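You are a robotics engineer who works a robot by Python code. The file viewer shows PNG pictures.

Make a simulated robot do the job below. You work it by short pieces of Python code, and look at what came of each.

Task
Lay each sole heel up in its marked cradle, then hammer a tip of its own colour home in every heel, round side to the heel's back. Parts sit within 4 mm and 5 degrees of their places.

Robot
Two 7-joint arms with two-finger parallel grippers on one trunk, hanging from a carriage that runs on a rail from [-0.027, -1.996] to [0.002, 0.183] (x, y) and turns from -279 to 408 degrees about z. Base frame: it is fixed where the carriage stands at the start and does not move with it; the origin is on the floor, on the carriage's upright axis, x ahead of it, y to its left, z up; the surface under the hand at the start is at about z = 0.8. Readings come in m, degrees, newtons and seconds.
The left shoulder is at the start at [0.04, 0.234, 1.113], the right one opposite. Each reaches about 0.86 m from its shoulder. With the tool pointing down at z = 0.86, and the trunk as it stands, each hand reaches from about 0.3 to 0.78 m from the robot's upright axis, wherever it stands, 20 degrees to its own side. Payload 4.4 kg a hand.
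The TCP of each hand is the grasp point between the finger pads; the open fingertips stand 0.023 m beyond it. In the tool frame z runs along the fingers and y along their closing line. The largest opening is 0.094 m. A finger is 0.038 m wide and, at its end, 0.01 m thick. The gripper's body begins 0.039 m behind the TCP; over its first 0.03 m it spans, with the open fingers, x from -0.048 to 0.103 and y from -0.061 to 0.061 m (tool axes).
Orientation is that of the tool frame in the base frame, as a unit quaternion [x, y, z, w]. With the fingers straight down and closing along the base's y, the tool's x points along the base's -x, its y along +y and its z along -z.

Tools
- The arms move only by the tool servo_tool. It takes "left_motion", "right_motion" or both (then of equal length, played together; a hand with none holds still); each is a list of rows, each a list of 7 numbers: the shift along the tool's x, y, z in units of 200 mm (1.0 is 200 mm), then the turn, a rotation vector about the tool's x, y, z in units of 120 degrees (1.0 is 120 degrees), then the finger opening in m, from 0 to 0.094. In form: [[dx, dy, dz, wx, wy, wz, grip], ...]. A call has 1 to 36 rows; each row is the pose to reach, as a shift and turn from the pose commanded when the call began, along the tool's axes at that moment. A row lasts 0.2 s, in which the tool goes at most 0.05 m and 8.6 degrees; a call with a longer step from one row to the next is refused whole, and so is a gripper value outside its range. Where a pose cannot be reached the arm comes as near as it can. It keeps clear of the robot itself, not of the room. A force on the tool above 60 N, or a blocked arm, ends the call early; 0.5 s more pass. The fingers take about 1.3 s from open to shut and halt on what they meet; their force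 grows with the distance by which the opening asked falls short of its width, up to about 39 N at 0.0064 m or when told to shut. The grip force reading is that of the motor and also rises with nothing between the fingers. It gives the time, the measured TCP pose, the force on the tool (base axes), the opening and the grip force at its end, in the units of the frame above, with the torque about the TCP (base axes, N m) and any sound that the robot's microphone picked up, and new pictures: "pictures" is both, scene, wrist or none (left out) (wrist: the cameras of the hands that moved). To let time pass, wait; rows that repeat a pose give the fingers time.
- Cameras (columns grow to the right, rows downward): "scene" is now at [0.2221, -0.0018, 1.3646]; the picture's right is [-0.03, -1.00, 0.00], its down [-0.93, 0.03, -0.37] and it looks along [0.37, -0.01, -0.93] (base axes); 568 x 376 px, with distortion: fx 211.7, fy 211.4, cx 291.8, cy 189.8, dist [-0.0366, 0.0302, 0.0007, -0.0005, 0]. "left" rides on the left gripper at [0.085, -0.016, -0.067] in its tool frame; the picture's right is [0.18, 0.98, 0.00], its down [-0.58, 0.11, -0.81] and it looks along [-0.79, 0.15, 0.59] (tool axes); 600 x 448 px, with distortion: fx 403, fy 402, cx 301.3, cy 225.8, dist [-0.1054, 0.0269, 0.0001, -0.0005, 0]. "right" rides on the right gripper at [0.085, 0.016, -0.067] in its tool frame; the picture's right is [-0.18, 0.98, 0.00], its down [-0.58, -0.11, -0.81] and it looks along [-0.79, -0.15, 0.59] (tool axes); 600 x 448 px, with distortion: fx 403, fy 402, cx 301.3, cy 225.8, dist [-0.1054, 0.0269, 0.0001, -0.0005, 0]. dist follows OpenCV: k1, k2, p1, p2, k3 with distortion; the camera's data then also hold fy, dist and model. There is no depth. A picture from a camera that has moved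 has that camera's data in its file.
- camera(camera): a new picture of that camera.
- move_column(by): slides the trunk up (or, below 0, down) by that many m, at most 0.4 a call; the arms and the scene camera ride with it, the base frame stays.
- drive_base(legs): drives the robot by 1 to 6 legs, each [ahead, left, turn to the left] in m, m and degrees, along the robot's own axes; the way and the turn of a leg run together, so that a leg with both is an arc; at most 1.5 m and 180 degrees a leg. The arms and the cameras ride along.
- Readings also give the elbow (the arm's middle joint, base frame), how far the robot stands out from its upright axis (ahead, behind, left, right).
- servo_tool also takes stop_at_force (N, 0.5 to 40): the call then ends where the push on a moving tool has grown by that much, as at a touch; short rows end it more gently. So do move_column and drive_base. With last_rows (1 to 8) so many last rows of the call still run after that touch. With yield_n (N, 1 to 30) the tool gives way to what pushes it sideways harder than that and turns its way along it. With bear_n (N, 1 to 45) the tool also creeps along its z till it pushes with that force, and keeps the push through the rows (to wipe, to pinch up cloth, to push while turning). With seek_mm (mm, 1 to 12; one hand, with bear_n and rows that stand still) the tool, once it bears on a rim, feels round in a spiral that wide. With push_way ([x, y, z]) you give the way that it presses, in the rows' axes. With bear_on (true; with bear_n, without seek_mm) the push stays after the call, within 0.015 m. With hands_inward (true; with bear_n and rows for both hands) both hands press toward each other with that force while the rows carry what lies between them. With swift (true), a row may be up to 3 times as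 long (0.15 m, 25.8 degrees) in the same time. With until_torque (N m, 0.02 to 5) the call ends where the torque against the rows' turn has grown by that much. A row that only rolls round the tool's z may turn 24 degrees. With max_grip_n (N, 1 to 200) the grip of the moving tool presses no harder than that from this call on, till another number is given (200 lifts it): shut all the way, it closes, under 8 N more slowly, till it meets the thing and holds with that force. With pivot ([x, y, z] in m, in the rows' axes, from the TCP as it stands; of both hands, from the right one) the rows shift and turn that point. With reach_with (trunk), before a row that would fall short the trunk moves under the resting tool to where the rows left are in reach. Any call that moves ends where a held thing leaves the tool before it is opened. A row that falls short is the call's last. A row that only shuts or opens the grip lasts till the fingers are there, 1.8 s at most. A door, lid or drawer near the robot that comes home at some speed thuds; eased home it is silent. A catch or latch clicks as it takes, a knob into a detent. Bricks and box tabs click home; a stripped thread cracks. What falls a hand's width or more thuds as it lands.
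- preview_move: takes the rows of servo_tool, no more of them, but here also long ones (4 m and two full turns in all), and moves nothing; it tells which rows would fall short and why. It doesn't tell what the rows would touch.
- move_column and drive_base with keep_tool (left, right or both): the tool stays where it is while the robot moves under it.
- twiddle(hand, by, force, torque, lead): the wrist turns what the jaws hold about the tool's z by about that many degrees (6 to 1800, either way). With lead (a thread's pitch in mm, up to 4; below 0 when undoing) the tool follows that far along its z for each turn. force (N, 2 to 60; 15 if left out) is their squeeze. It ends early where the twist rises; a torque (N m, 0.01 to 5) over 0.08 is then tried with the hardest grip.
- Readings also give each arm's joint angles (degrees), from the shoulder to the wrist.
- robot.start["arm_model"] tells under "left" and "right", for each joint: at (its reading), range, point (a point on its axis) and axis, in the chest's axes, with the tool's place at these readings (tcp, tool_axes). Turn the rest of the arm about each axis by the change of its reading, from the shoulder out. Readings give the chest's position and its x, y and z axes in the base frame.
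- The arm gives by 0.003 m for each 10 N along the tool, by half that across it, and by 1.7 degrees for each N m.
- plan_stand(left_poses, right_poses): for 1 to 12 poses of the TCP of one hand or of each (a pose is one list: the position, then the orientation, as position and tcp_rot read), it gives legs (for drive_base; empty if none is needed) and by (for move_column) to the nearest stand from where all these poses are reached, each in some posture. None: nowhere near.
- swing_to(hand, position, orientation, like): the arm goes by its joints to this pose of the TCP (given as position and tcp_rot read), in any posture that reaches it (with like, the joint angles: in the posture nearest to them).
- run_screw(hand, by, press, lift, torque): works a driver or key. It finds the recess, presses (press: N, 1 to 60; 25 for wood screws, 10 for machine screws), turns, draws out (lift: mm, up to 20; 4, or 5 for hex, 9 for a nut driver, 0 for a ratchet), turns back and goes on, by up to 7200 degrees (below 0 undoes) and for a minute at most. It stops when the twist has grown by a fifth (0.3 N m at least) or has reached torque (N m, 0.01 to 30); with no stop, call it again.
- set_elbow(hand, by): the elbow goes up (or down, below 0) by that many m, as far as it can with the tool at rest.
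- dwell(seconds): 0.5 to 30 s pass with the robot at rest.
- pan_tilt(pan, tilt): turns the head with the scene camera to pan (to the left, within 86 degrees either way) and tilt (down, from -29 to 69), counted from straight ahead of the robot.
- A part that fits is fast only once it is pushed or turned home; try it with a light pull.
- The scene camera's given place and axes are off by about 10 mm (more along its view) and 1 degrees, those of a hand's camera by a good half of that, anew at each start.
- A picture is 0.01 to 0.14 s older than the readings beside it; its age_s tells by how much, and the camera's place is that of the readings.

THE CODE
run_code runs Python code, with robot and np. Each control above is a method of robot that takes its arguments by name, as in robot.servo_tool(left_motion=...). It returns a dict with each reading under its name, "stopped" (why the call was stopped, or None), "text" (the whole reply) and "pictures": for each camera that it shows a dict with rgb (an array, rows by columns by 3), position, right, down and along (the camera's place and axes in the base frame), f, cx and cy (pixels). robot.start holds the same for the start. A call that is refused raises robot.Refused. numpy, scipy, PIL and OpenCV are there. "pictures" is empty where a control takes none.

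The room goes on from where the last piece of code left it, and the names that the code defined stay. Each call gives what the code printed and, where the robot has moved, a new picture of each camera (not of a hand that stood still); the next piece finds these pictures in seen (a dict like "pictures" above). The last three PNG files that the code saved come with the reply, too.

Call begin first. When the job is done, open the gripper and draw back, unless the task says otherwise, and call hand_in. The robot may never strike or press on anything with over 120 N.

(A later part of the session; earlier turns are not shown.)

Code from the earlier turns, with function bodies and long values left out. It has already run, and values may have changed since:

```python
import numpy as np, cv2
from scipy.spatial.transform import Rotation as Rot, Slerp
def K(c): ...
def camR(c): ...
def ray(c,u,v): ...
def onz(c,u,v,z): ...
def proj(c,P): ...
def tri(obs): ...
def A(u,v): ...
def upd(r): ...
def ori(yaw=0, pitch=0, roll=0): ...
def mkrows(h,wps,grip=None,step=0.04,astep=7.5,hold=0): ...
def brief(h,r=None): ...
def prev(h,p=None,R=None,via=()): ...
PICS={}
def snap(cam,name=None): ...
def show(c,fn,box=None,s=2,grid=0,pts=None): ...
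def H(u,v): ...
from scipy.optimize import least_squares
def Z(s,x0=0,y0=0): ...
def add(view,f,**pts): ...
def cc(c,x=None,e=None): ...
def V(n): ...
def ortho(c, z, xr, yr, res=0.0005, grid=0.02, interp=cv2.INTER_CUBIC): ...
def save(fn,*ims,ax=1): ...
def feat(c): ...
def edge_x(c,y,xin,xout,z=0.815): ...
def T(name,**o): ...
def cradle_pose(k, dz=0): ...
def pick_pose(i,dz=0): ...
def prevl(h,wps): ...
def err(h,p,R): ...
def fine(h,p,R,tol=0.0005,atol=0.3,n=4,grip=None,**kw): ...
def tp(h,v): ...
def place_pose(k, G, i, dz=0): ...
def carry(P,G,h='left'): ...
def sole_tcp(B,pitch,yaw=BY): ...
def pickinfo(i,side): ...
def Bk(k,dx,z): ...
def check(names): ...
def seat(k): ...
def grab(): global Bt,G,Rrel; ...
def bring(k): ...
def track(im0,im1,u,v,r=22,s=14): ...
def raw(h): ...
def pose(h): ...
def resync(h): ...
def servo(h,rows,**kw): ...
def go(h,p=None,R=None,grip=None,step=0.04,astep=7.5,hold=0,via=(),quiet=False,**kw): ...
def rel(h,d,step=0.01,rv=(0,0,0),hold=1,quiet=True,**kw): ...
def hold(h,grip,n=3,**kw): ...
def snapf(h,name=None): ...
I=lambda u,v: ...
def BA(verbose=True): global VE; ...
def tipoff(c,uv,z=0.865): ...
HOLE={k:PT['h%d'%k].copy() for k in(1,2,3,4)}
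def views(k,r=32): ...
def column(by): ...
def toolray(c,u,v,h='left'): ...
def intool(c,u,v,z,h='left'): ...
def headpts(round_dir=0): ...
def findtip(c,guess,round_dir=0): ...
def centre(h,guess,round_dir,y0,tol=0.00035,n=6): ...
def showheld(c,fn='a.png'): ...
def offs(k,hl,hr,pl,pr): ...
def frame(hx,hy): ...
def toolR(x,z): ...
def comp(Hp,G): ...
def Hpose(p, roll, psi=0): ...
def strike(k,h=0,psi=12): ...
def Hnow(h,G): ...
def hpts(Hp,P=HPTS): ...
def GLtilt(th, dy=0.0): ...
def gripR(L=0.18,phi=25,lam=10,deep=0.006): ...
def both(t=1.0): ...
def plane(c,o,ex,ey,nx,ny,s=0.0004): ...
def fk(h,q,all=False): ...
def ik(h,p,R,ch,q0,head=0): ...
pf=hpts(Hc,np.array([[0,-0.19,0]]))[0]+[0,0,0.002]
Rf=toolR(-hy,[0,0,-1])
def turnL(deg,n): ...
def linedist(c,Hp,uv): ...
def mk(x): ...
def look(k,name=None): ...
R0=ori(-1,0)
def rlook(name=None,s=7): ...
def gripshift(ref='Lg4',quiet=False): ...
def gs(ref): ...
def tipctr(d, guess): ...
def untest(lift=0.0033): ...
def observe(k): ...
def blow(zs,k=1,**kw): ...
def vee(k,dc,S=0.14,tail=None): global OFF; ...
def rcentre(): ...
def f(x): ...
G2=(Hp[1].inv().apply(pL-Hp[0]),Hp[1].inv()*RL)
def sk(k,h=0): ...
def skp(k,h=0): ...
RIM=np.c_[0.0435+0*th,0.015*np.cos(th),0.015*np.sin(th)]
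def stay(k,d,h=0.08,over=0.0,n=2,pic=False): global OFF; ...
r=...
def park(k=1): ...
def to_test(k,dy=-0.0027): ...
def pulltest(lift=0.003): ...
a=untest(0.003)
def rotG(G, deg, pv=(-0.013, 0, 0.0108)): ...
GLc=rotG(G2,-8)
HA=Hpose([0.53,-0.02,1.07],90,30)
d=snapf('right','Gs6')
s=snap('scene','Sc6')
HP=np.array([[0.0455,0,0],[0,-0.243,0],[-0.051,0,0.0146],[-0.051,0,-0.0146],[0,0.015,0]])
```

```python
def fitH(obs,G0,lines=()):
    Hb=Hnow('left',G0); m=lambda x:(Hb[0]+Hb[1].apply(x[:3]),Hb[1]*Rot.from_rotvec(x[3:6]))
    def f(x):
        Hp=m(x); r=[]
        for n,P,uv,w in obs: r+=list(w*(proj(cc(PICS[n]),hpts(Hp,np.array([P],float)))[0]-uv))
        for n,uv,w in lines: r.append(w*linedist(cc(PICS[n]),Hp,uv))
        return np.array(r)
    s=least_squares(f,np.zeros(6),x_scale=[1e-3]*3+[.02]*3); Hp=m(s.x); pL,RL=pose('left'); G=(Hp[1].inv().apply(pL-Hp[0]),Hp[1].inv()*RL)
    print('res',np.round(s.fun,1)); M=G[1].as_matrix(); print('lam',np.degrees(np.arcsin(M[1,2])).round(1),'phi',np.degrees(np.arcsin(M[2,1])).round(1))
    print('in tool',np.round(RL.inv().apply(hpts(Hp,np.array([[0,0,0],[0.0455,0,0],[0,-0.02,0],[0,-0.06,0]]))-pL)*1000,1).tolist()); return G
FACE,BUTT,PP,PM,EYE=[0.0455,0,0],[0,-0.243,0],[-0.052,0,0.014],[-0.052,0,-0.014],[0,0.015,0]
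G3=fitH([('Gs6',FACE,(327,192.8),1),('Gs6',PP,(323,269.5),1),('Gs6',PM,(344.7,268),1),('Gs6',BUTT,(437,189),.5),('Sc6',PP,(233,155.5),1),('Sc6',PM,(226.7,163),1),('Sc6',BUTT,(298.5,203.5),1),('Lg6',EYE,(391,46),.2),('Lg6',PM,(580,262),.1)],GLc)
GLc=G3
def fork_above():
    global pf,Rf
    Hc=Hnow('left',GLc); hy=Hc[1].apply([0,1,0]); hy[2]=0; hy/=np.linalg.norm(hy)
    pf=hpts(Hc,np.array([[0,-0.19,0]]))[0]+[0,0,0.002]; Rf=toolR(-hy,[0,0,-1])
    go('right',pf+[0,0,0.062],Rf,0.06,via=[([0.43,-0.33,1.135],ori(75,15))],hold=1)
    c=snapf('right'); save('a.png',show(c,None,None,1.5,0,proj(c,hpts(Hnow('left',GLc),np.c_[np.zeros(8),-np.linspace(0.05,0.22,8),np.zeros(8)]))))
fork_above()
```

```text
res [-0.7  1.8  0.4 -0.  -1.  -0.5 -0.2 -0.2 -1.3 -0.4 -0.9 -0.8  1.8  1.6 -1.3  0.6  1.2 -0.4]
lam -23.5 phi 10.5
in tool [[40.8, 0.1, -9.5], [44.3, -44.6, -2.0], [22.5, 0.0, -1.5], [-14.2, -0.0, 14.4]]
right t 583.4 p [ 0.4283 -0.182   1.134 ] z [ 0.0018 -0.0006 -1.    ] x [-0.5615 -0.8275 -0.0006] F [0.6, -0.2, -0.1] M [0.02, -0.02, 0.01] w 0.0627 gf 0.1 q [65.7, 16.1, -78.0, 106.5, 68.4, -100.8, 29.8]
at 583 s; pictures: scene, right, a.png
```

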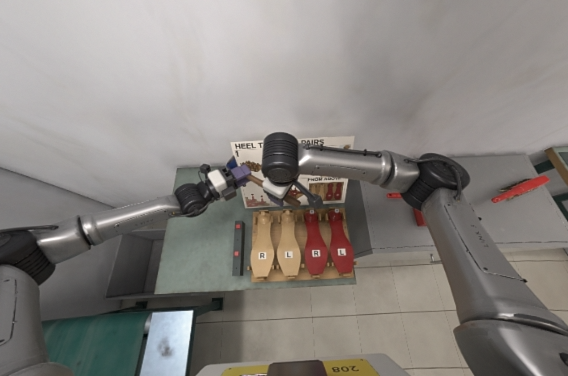

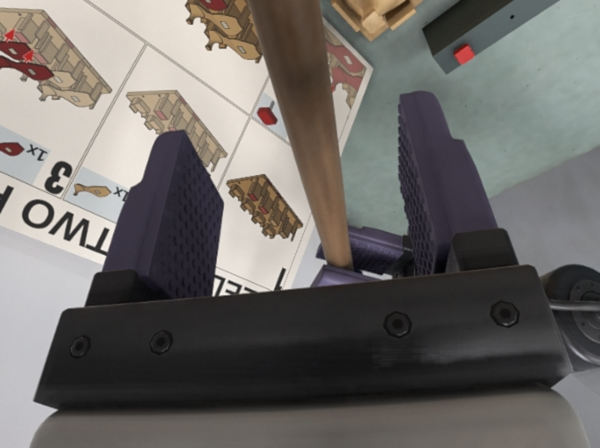

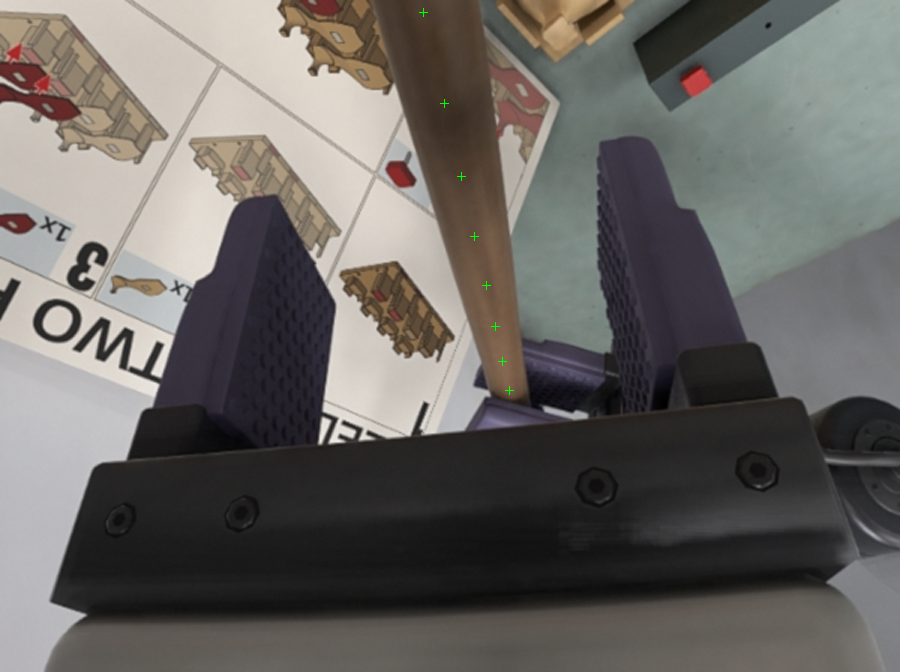

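```python
r=both(0.5); CH=np.array(r['chest position']); print(CH)
def gripTop(L=0.16,lean=20,zt=-0.005):
    a=np.radians(lean); z=np.array([np.cos(a),np.sin(a),0]); x=np.array([-np.sin(a),np.cos(a),0])
    return np.array([0,-L,0])-zt*z,toolR(x,z)
def gripL(L=0.036,phi=8,lam=0,zt=0.0):
    ph,la=np.radians(phi),np.radians(lam); n=np.array([np.sin(ph),0,np.cos(ph)]); hy=np.array([0,1.,0])
    z=np.cos(la)*n+np.sin(la)*hy; x=np.cos(la)*hy-np.sin(la)*n
    return np.array([0,-L,0])-zt*z,toolR(x,z)
print(gripL(0.041,10.5,-23.5,0.008),G3)
for PSI in (45,60,75,90):
  UP=0
  for k in (1,2,3,4):
    p,R=comp(sk(k),gripTop()); out=''
    for q0 in ([50,20,-70,110,60,-60,-130],):
        q,e=ik('right',p,R,CH,np.array(q0,float)); out+=f' e{e:.1f} {np.round(q).astype(int)}'
    print(PSI,k,np.round(p,3),out)
```

```text
L [ 0.5068 -0.0566  1.0721] F[0.0, -0.7, -5.1] M[-0.1, 0.08, -0.01] Mt[-0.04 -0.03 -0.12] w0.0215 | R [ 0.4276 -0.1812  1.1332] F[-0.7, 0.6, 0.5] M[0.0, 0.01, -0.02] Mt[-0.01  0.01  0.02] w0.0599 | 
[-0.0031 -0.1904  1.3916]
(array([-0.0013, -0.0378, -0.0072]), Rotation.from_matrix(array([[ 0.0727, -0.9833,  0.1671],
                            [ 0.9171, -0.    , -0.3987],
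                            [ 0.3921,  0.1822,  0.9017]]))) (array([-0.0014, -0.0413, -0.0074]), Rotation.from_matrix(array([[ 0.075 , -0.9832,  0.1666],
                            [ 0.9169,  0.0023, -0.3991],
                            [ 0.392 ,  0.1827,  0.9017]])))
45 1 [ 0.321 -0.203  0.931]  e0.0 [  50   26 -103  114   27  -69 -123]
45 2 [ 0.32  -0.299  0.931]  e0.0 [  50   41 -104  121   25  -62 -128]
45 3 [ 0.319 -0.39   0.931]  e0.0 [  52   55 -107  123   26  -51 -134]
45 4 [ 0.317 -0.485  0.931]  e0.0 [  57   67 -113  120   30  -38 -144]
60 1 [ 0.295 -0.17   0.931]  e0.0 [  43   19 -100  114   20  -81 -109]
60 2 [ 0.295 -0.266  0.931]  e0.0 [  40   35  -97  122   18  -75 -114]
60 3 [ 0.293 -0.357  0.931]  e0.0 [  39   50  -96  126   18  -66 -119]
60 4 [ 0.292 -0.453  0.931]  e0.0 [  40   65  -97  126   19  -52 -125]
75 1 [ 0.28  -0.132  0.931]  e0.0 [  44   11 -103  109   21  -88  -89]
75 2 [ 0.279 -0.228  0.931]  e0.0 [ 39  27 -98 120  15 -86 -96]
75 3 [ 0.278 -0.319  0.931]  e0.0 [  32   42  -91  127   12  -79 -105]
75 4 [ 0.276 -0.414  0.931]  e0.0 [  29   58  -87  129   13  -67 -110]
90 1 [ 0.274 -0.091  0.931]  e0.0 [  48    1 -108  102   26  -92  -69]
90 2 [ 0.273 -0.187  0.931]  e0.0 [  47   16 -108  115   21  -92  -71]
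90 3 [ 0.272 -0.278  0.931]  e0.0 [ 37  33 -98 124  13 -89 -83]
90 4 [ 0.271 -0.373  0.931]  e0.0 [ 26  49 -86 129  10 -80 -94]
at 584 s; pictures: scene, right
```

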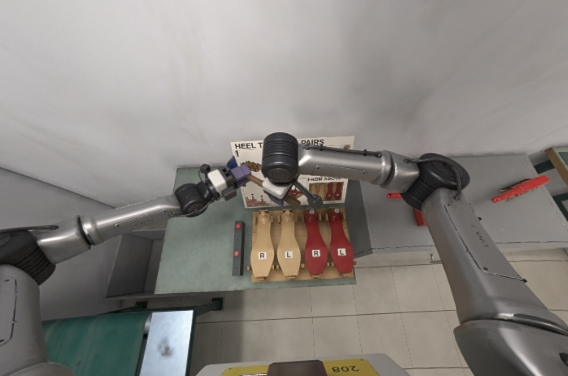

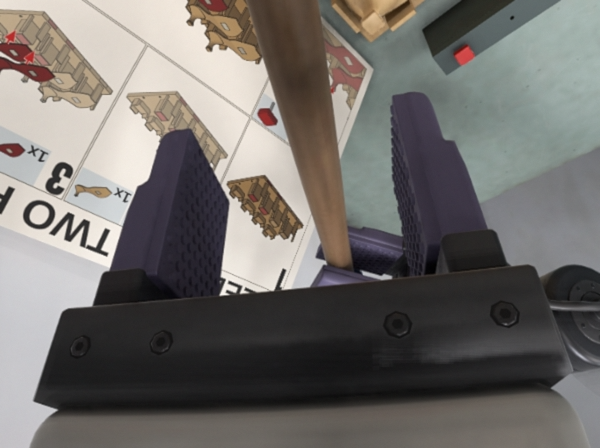

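```python
PSI=40; UP=6; OFF=0; XO=0
GT=gripTop(0.125,19,-0.005)
pg,Rg=comp(sk(1),GT); print(pg,np.round(Rg.as_matrix(),2))
go('right',[0.40,-0.36,1.13],ori(55,0),0.06)
go('right',[0.39,-0.36,1.10],ori(140,0),0.06)
go('right',[0.37,-0.34,1.08],Rg,0.06)
p,R=comp(sk(1,0.012),GLc)
go('left',p,R,via=[(p+[0.02,0,0.07],R)],step=0.03,astep=5,hold=1)
r=rel('left',[0,0,-0.018],step=0.002,hold=0,stop_at_force=4,quiet=False)
print(prev('right',pg+[0,0,0.06],Rg,via=[])['text'] if True else '')
c=snapf('left','Lc4'); s=snap('scene'); save('a.png',show(c,None,(0,0,300,224),3,0,np.r_[proj(c,hpts(Hnow('left',GLc),RIM)),proj(c,HOLE[1]+[0,0,0.005]+headpts(0))]),show(s,None,(210,170,350,282),6))
print(hpts(Hnow('left',GLc),np.array([FACE])))
```

```text
[ 0.3565 -0.1815  0.9432] [[ 0.63  0.77  0.14]
 [ 0.75 -0.64  0.17]
 [ 0.22 -0.   -0.97]]
right t 585.3 p [ 0.3996 -0.3609  1.1294] z [ 0.0003  0.0009 -1.    ] x [-0.5747 -0.8184 -0.0009] F [-0.1, -0.2, -0.2] M [0.02, -0.01, -0.01] w 0.0599 gf 0.0 q [61.7, 45.2, -74.9, 124.8, 70.7, -96.4, 20.9]  
right t 588.2 p [ 0.3901 -0.3596  1.1002] z [-0.0013 -0.0017 -1.    ] x [ 0.7661 -0.6427  0.0001] F [0.3, 0.2, 0.7] M [-0.02, -0.05, -0.03] w 0.0599 gf 0.0 q [66.0, 45.4, -85.8, 124.4, 69.0, -89.1, -61.5]  
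right t 591.1 p [ 0.3703 -0.3396  1.0797] z [ 0.1441  0.1709 -0.9747] x [0.6259 0.7472 0.2235] F [-0.3, 0.3, 0.0] M [-0.03, -0.01, 0.01] w 0.0599 gf 0.1 q [70.4, 47.9, -98.2, 130.6, 57.0, -71.5, -142.9]  
left t 593.1 p [ 0.4039 -0.1139  0.9533] z [ 0.4254 -0.8963 -0.1251] x [ 0.8808  0.4418 -0.1702] F [0.4, -0.3, -3.9] M [-0.07, 0.12, 0.01] w 0.0215 gf 39.3 q [45.8, 41.9, -105.2, 96.5, -114.5, -29.3, 82.3]  
left t 595.1 p [ 0.4036 -0.1136  0.9435] z [ 0.4254 -0.8963 -0.1251] x [ 0.8808  0.4418 -0.1702] F [1.1, 0.6, -2.8] M [-0.02, -0.03, -0.01] w 0.0215 gf 39.4 q [45.4, 40.8, -106.0, 94.4, -115.6, -30.7, 83.2] STOP stopped in row 8 (left hand): the force on the tool changed by as much as was asked; the commanded pose now lies on the row's line, as far along as the tool got
every row is in reach
every row is in reach
[[ 0.4325 -0.0906  0.8926]]
at 595 s; pictures: scene, right, left, a.png
```

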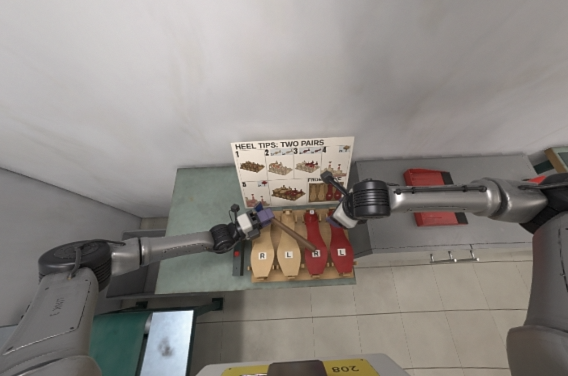

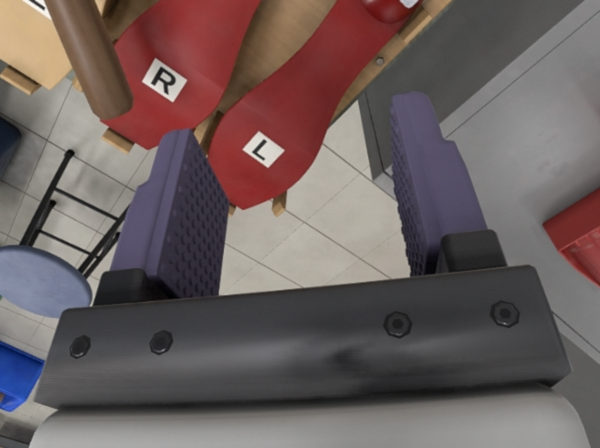

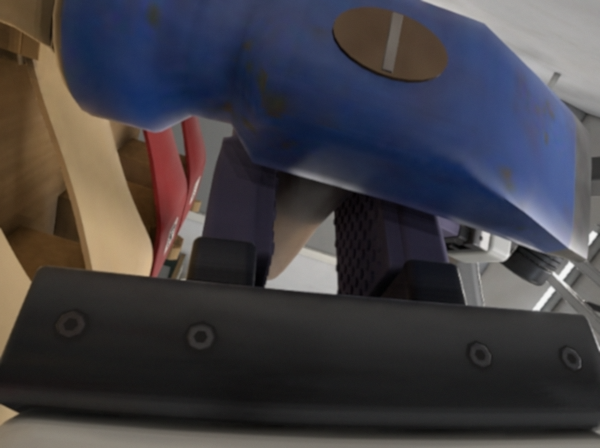

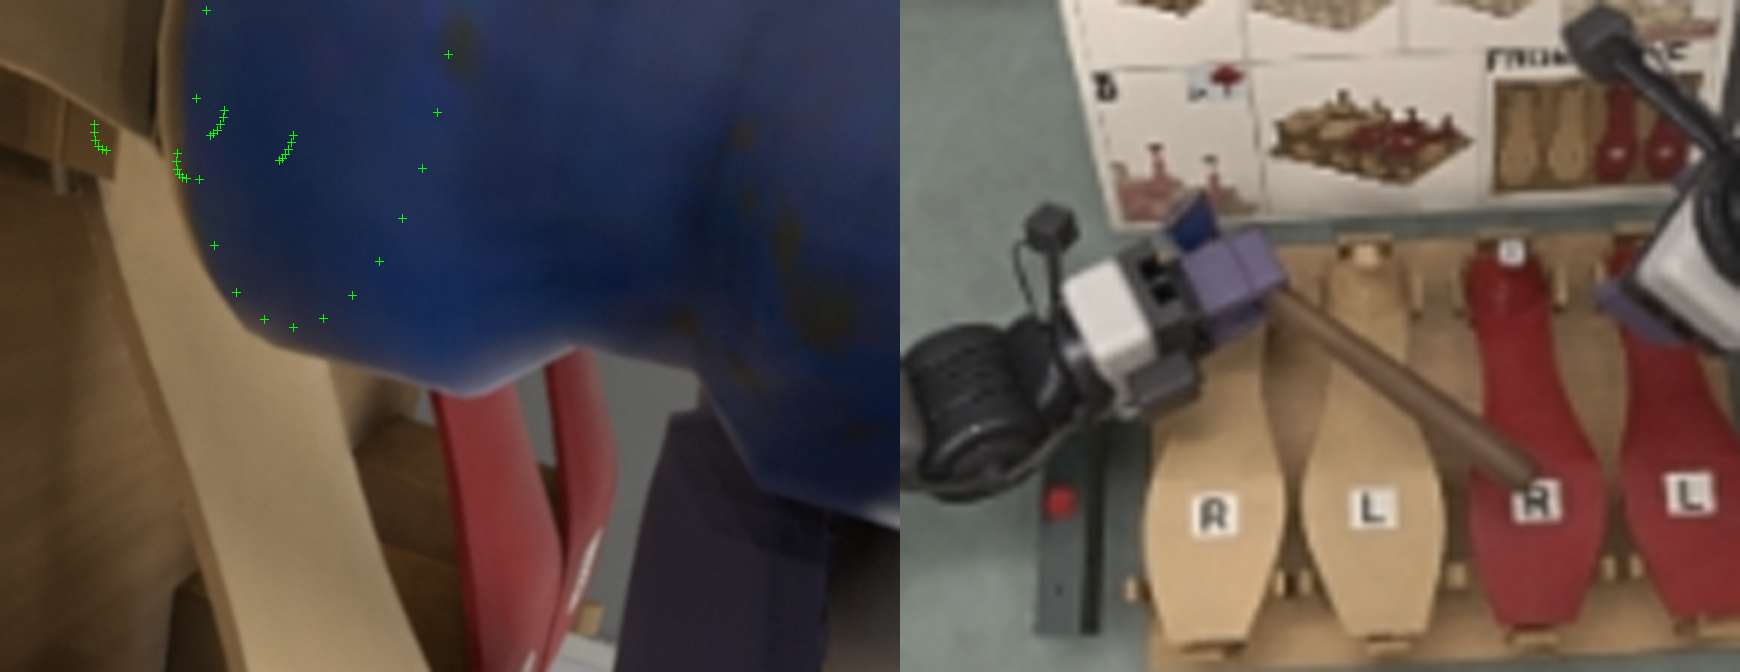

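```python
pg,Rg=comp(Hnow('left',GLc),GT)
go('right',pg+Rg.apply([0,0,-0.06]),Rg,0.05,step=0.03,hold=1)
HL=np.c_[np.zeros(9),-np.linspace(0.08,0.24,9),np.zeros(9)]
c=snapf('right','Rg7'); save('a.png',show(c,None,None,2,20,proj(c,hpts(Hnow('left',GLc),HL))))
```

```text
right t 596.8 p [ 0.3478 -0.1922  1.0041] z [ 0.1448  0.1713 -0.9745] x [0.6264 0.7466 0.2243] F [0.2, 0.7, -0.6] M [-0.01, 0.01, 0.02] w 0.0507 gf 0.0 q [61.2, 22.3, -101.1, 116.4, 46.1, -75.4, -129.4]
at 597 s; pictures: scene, right, a.png
```

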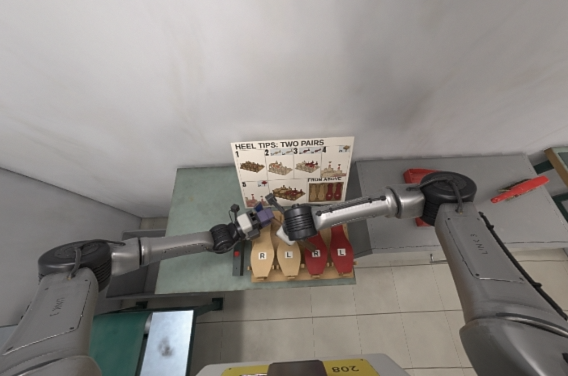

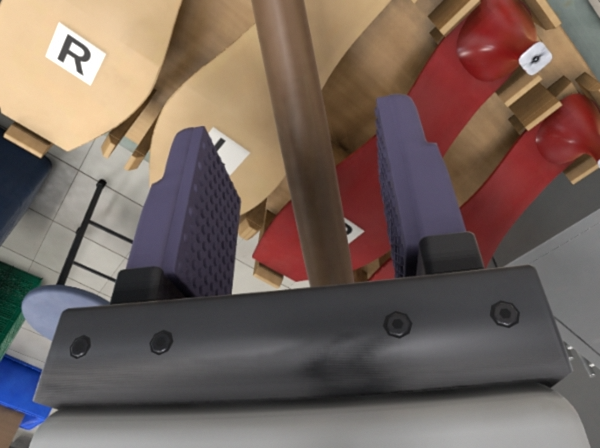

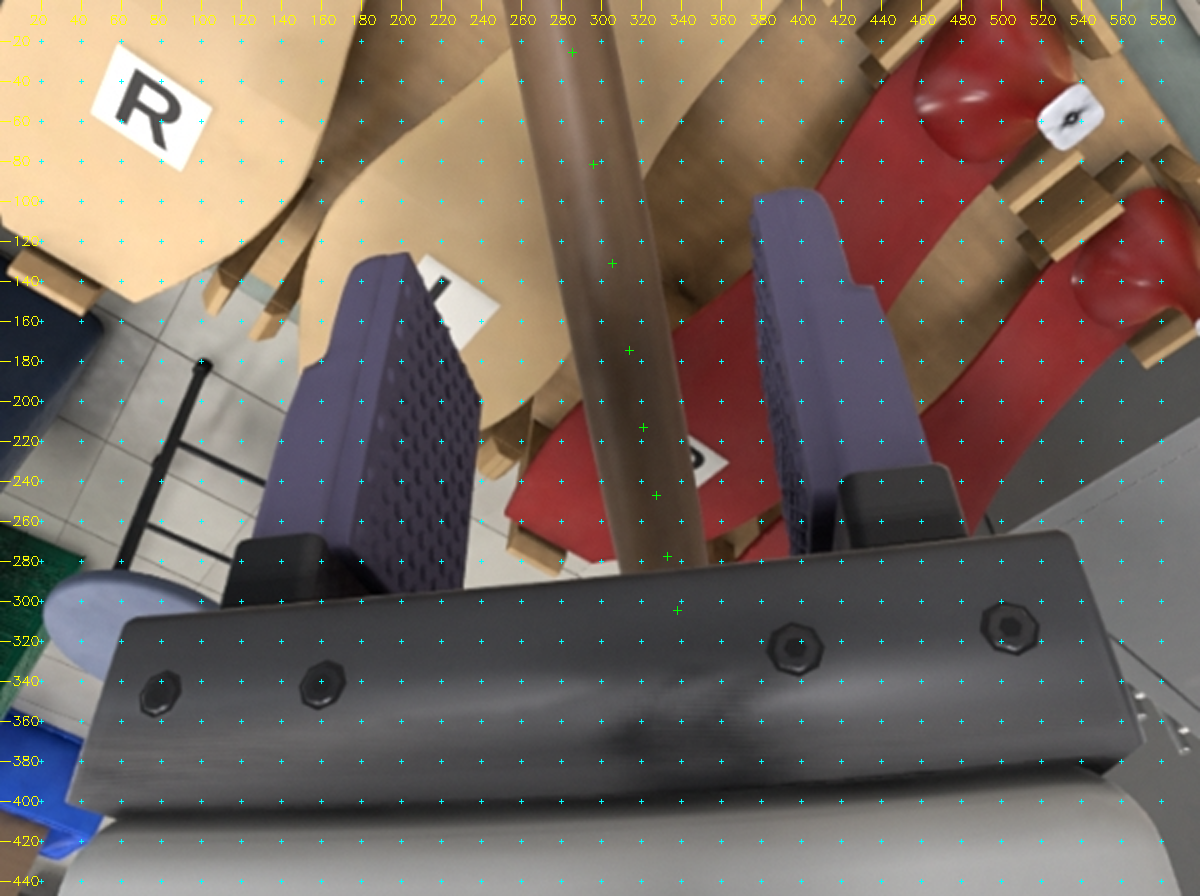

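```python
pg2=pg+Rg.apply([0,-0.001,0])
go('right',pg2,Rg,0.05,step=0.01,hold=1,stop_at_force=5)
hold('right',0.03,3,max_grip_n=200)
c=snapf('right'); a=show(c,None,None,1.5)
r=both(0.5); s=snap('scene'); save('a.png',a,show(s,None,(210,170,350,282),6))
```

```text
right t 599.5 p [ 0.3554 -0.1804  0.946 ] z [ 0.1443  0.1738 -0.9741] x [0.6264 0.746  0.2259] F [1.1, 0.4, 0.0] M [0.0, 0.02, -0.04] w 0.0507 gf 0.1 q [57.0, 19.7, -103.5, 107.1, 42.4, -69.1, -131.9]  
right t 600.9 p [ 0.3558 -0.1803  0.946 ] z [ 0.1443  0.174  -0.9741] x [0.627  0.7455 0.2261] F [-0.1, -0.2, -0.4] M [0.03, -0.04, 0.02] w 0.0297 gf 0.1 q [57.0, 19.6, -103.4, 107.0, 42.5, -69.0, -132.0]  
L [ 0.4033 -0.1136  0.9436] F[0.8, -0.9, -2.5] M[0.03, -0.01, 0.0] Mt[0.02 0.01 0.02] w0.0215 | R [ 0.3572 -0.1801  0.9461] F[-0.5, -1.3, 0.8] M[0.03, -0.01, 0.02] Mt[ 0.02  0.03 -0.02] w0.0297 |
at 601 s; pictures: scene, right, a.png
```

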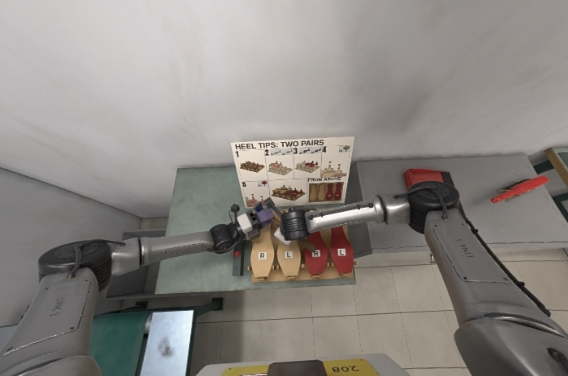

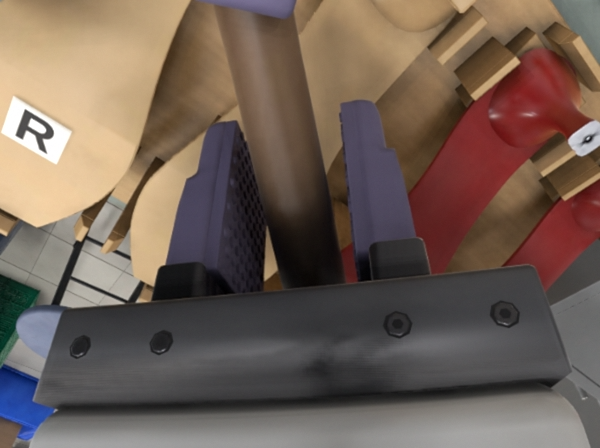

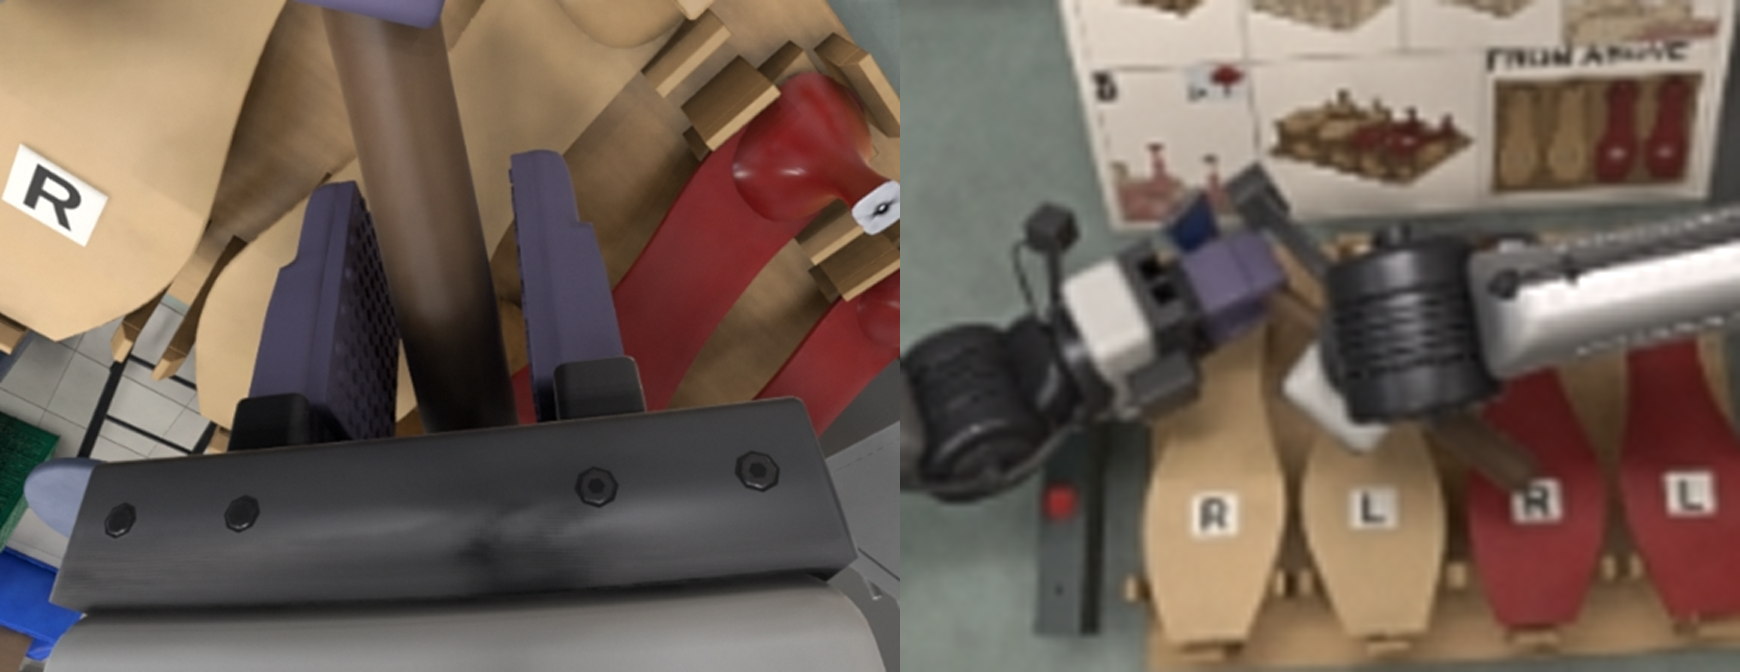

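```python
rel('right',Rg.apply([0,-0.0013,0]),step=0.001)
hold('right',0.0,6); both(0.5)
Hrest=Hnow('left',GLc); pR,RR=pose('right'); GRc=(Hrest[1].inv().apply(pR-Hrest[0]),Hrest[1].inv()*RR)
snapf('right','Rg8'); snapf('left','prev')
hold('left',0.028,5); both(0.5); print(gs('prev'))
c=snapf('right'); d=snapf('left'); save('a.png',show(c,None,None,1.5),show(d,None,None,1.5))
```

```text
right t 604.1 p [ 0.3552 -0.1789  0.946 ] z [ 0.1438  0.1741 -0.9742] x [0.6277 0.745  0.2258] F [1.7, -1.5, 0.5] M [0.0, 0.0, -0.08] w 0.0197 gf 38.9 q [56.9, 19.5, -103.4, 107.1, 42.3, -69.2, -131.6]  
L [ 0.4039 -0.1131  0.9434] F[-1.2, 1.7, -2.7] M[0.02, 0.01, -0.1] Mt[ 0.04 -0.09  0.01] w0.0215 | R [ 0.3562 -0.1776  0.946 ] F[1.1, -1.5, -0.8] M[-0.03, 0.0, -0.08] Mt[-0.04 -0.02  0.07] w0.0197 | 
left t 606.6 p [ 0.4037 -0.1134  0.9434] z [ 0.4248 -0.8969 -0.1226] x [ 0.8814  0.4407 -0.1702] F [0.9, -0.3, 0.2] M [0.01, -0.03, 0.0] w 0.0279 gf 0.0 q [45.6, 40.8, -106.4, 94.1, -116.1, -31.4, 84.0]  
L [ 0.4039 -0.113   0.9432] F[-1.1, -1.1, 0.0] M[0.03, 0.01, -0.01] Mt[ 0.03 -0.    0.01] w0.0279 | R [ 0.3562 -0.1773  0.9458] F[0.4, 0.1, 0.1] M[-0.01, -0.06, 0.01] Mt[-0.05  0.03 -0.02] w0.0197 | 
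[[1.7605 3.9492]
 [1.7494 3.7837]]
at 607 s; pictures: scene, right, left, a.png
```

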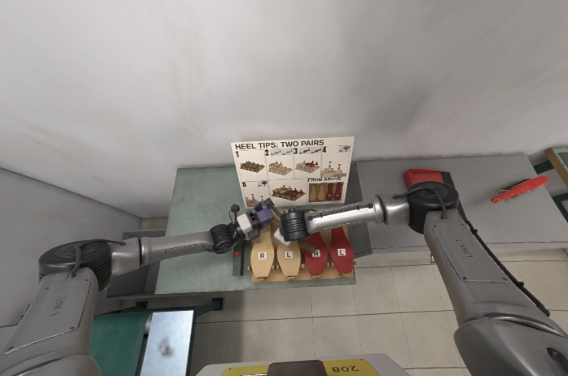

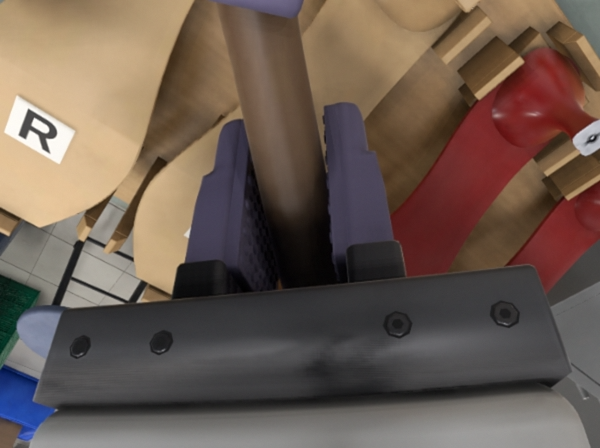

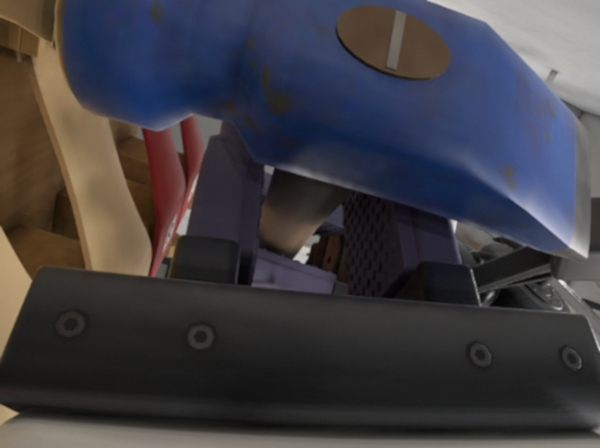

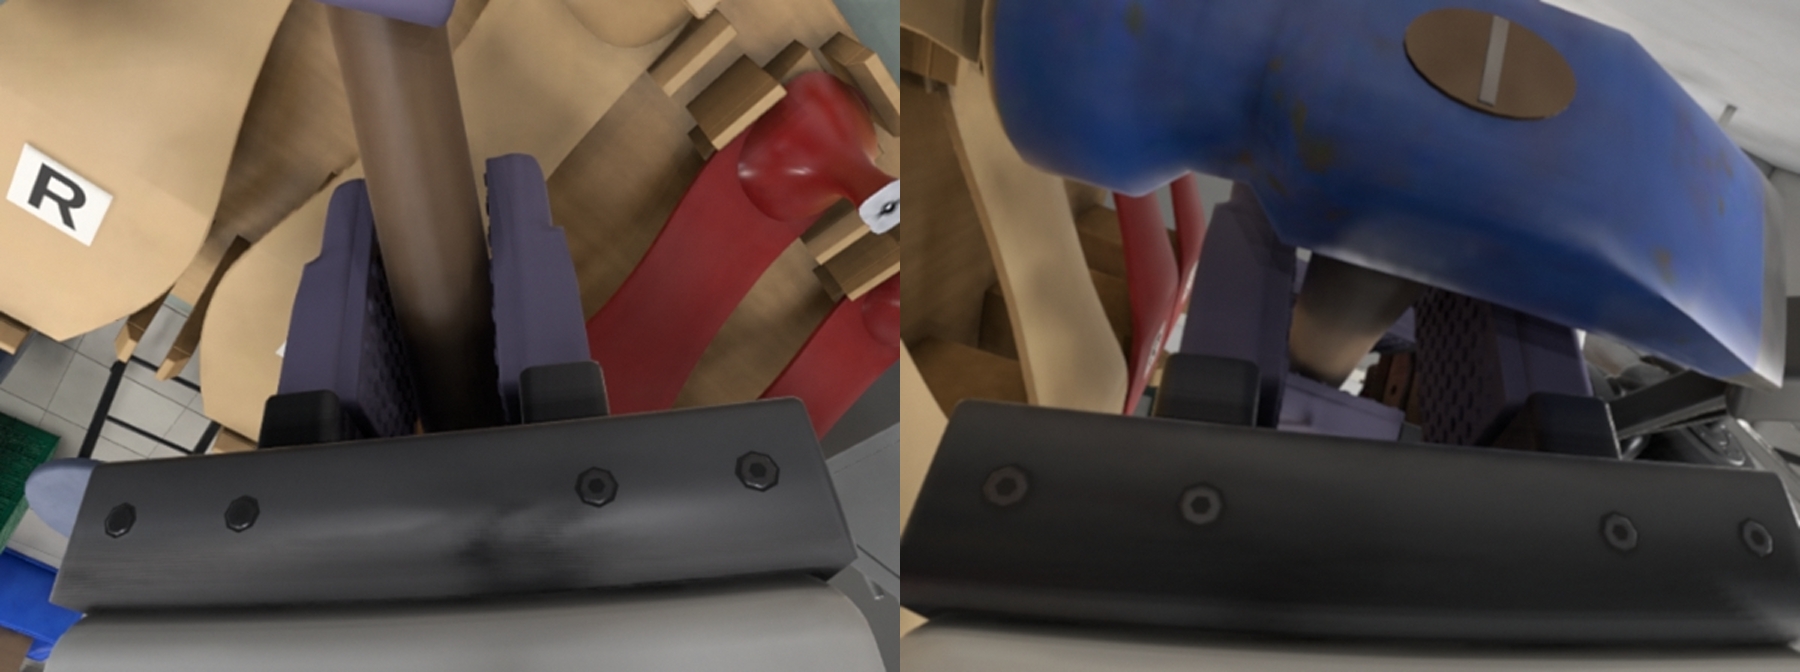

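```python
hold('left',0.04,3)
hz=Hrest[1].apply([0,0,1]); wd=-hz*0.6-pose('left')[1].apply([0,0,1])*0.4; wd[2]=0.1; wd/=np.linalg.norm(wd)
r=rel('left',wd*0.07,step=0.01,hold=0,stop_at_force=5,quiet=False)
p,R=pose('left'); RO=ori(-65,30)
prevl('left',[(p+[0,0.05,0.05],R),(np.array([0.33,0.03,0.975]),RO)])
```

```text
left t 608.3 p [ 0.4037 -0.1134  0.9434] z [ 0.4248 -0.8969 -0.1226] x [ 0.8814  0.4407 -0.1702] F [-0.6, -0.2, 0.0] M [-0.02, -0.02, 0.04] w 0.0397 gf 0.1 q [45.6, 40.8, -106.4, 94.1, -116.1, -31.4, 84.0]  
left t 611.6 p [ 0.359  -0.0601  0.9508] z [ 0.4247 -0.8971 -0.1217] x [ 0.8815  0.4404 -0.1702] F [-0.3, 0.5, -0.4] M [0.03, -0.04, -0.03] w 0.0397 gf 0.1 q [44.6, 49.5, -109.1, 101.0, -119.3, -34.6, 83.4]  
left every row is in reach
at 612 s; pictures: scene, left
```

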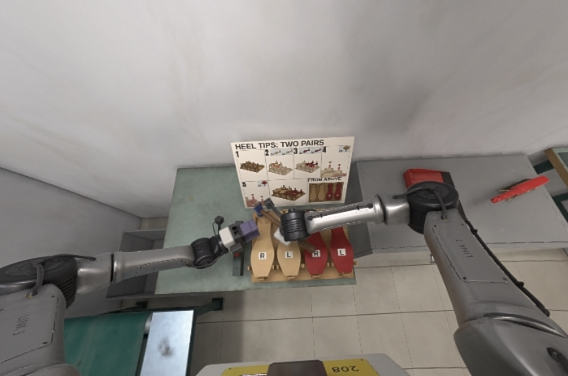

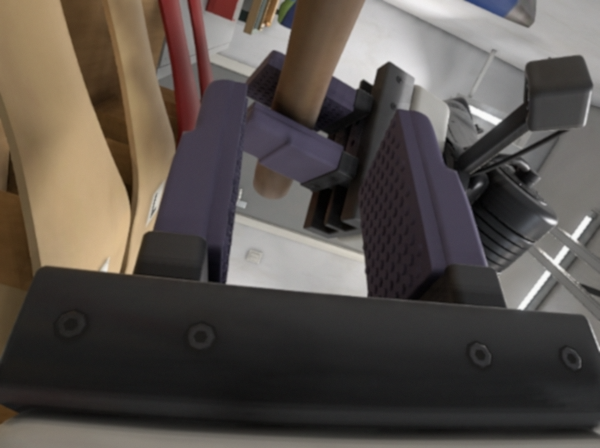

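```python
p,R=pose('left'); RO=ori(-75,32)
go('left',[0.34,0.06,0.975],RO,0.094,via=[(p+[0,0.06,0.05],R)],hold=1)
c=snapf('left','Ob1'); save('a.png',show(c,None,(140,110,460,300),5,20))
```

```text
left t 614.8 p [0.3397 0.0601 0.9749] z [ 0.1383 -0.5106 -0.8486] x [-0.219   0.8199 -0.529 ] F [-0.1, 0.4, 0.0] M [0.01, -0.03, 0.0] w 0.0938 gf 0.1 q [89.5, 56.2, -147.3, 120.2, 33.1, -12.2, 23.3]
at 615 s; pictures: scene, left, a.png
```

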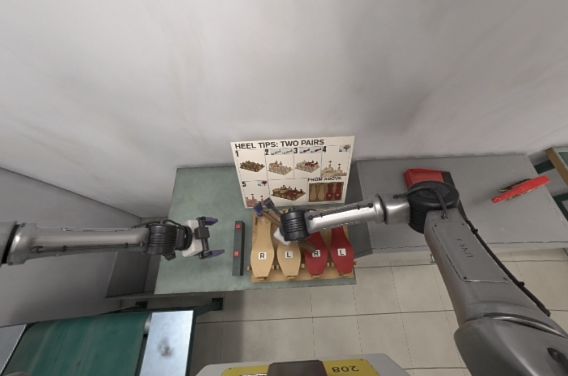

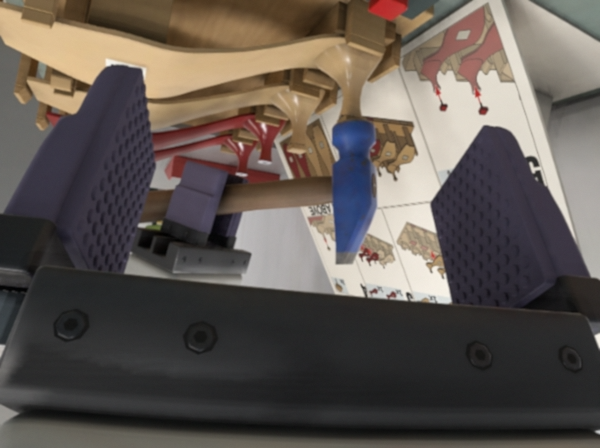

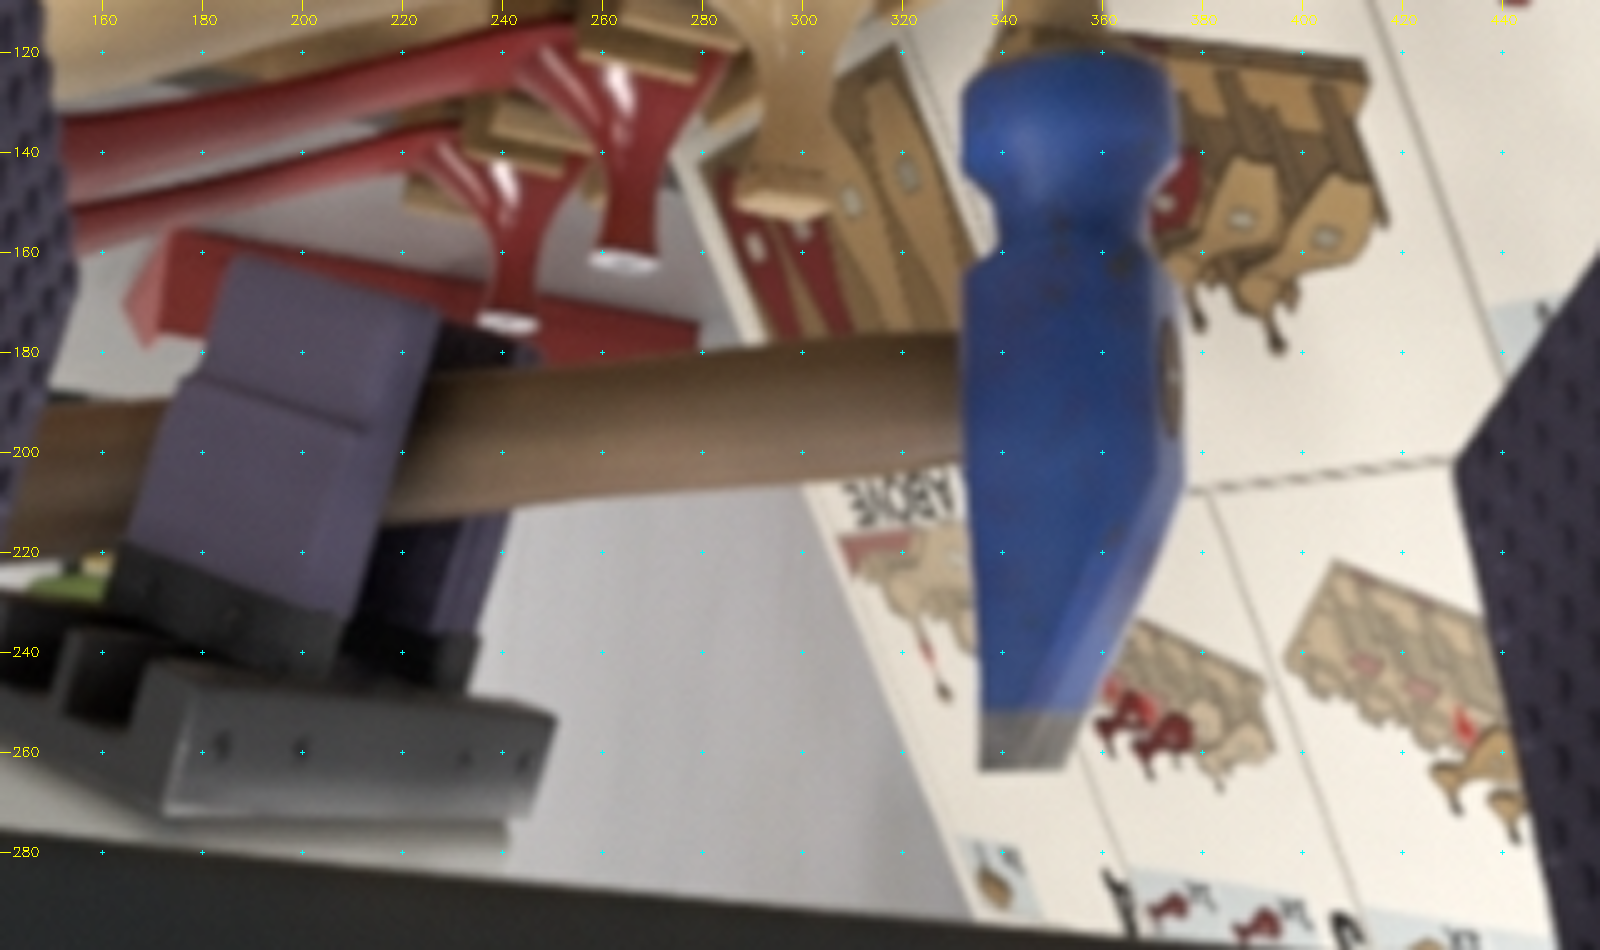

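```python
RO=ori(-79,30); go('left',[0.31,0.09,0.965],RO,0.094,hold=1)
ims=[show(snapf('left','Ob2'),None,(140,130,460,290),2.8,0)]
for i in range(3):
    rel('right',[0,0,0.005],step=0.0025,hold=1); r=upd(robot.dwell(seconds=0.6)); print(r['right_position'],r['right_ft_force'],r['right_moment'],r['right_grip_width'])
    ims.append(show(snapf('left'),None,(140,130,460,290),2.8,0))
save('a.png',np.concatenate(ims[:2],1),np.concatenate(ims[2:],1),ax=0)
```

```text
left t 615.9 p [0.3101 0.0895 0.9649] z [ 0.0954 -0.4904 -0.8663] x [-0.1656  0.8503 -0.4996] F [-0.4, -0.9, -0.3] M [0.01, 0.0, 0.0] w 0.0938 gf 0.1 q [87.9, 61.6, -147.6, 120.4, 49.7, -12.9, -1.7]  
[0.3554, -0.1795, 0.9499] [0.7, 0.3, -0.3] [-0.07, 0.05, -0.02] 0.0197
[0.3555, -0.1803, 0.9557] [0.0, 0.6, -2.5] [-0.07, 0.13, 0.04] 0.0196
[0.3546, -0.1782, 0.9603] [1.0, 0.9, -1.7] [-0.12, 0.1, 0.0] 0.0196
at 621 s; pictures: scene, right, left, a.png
```

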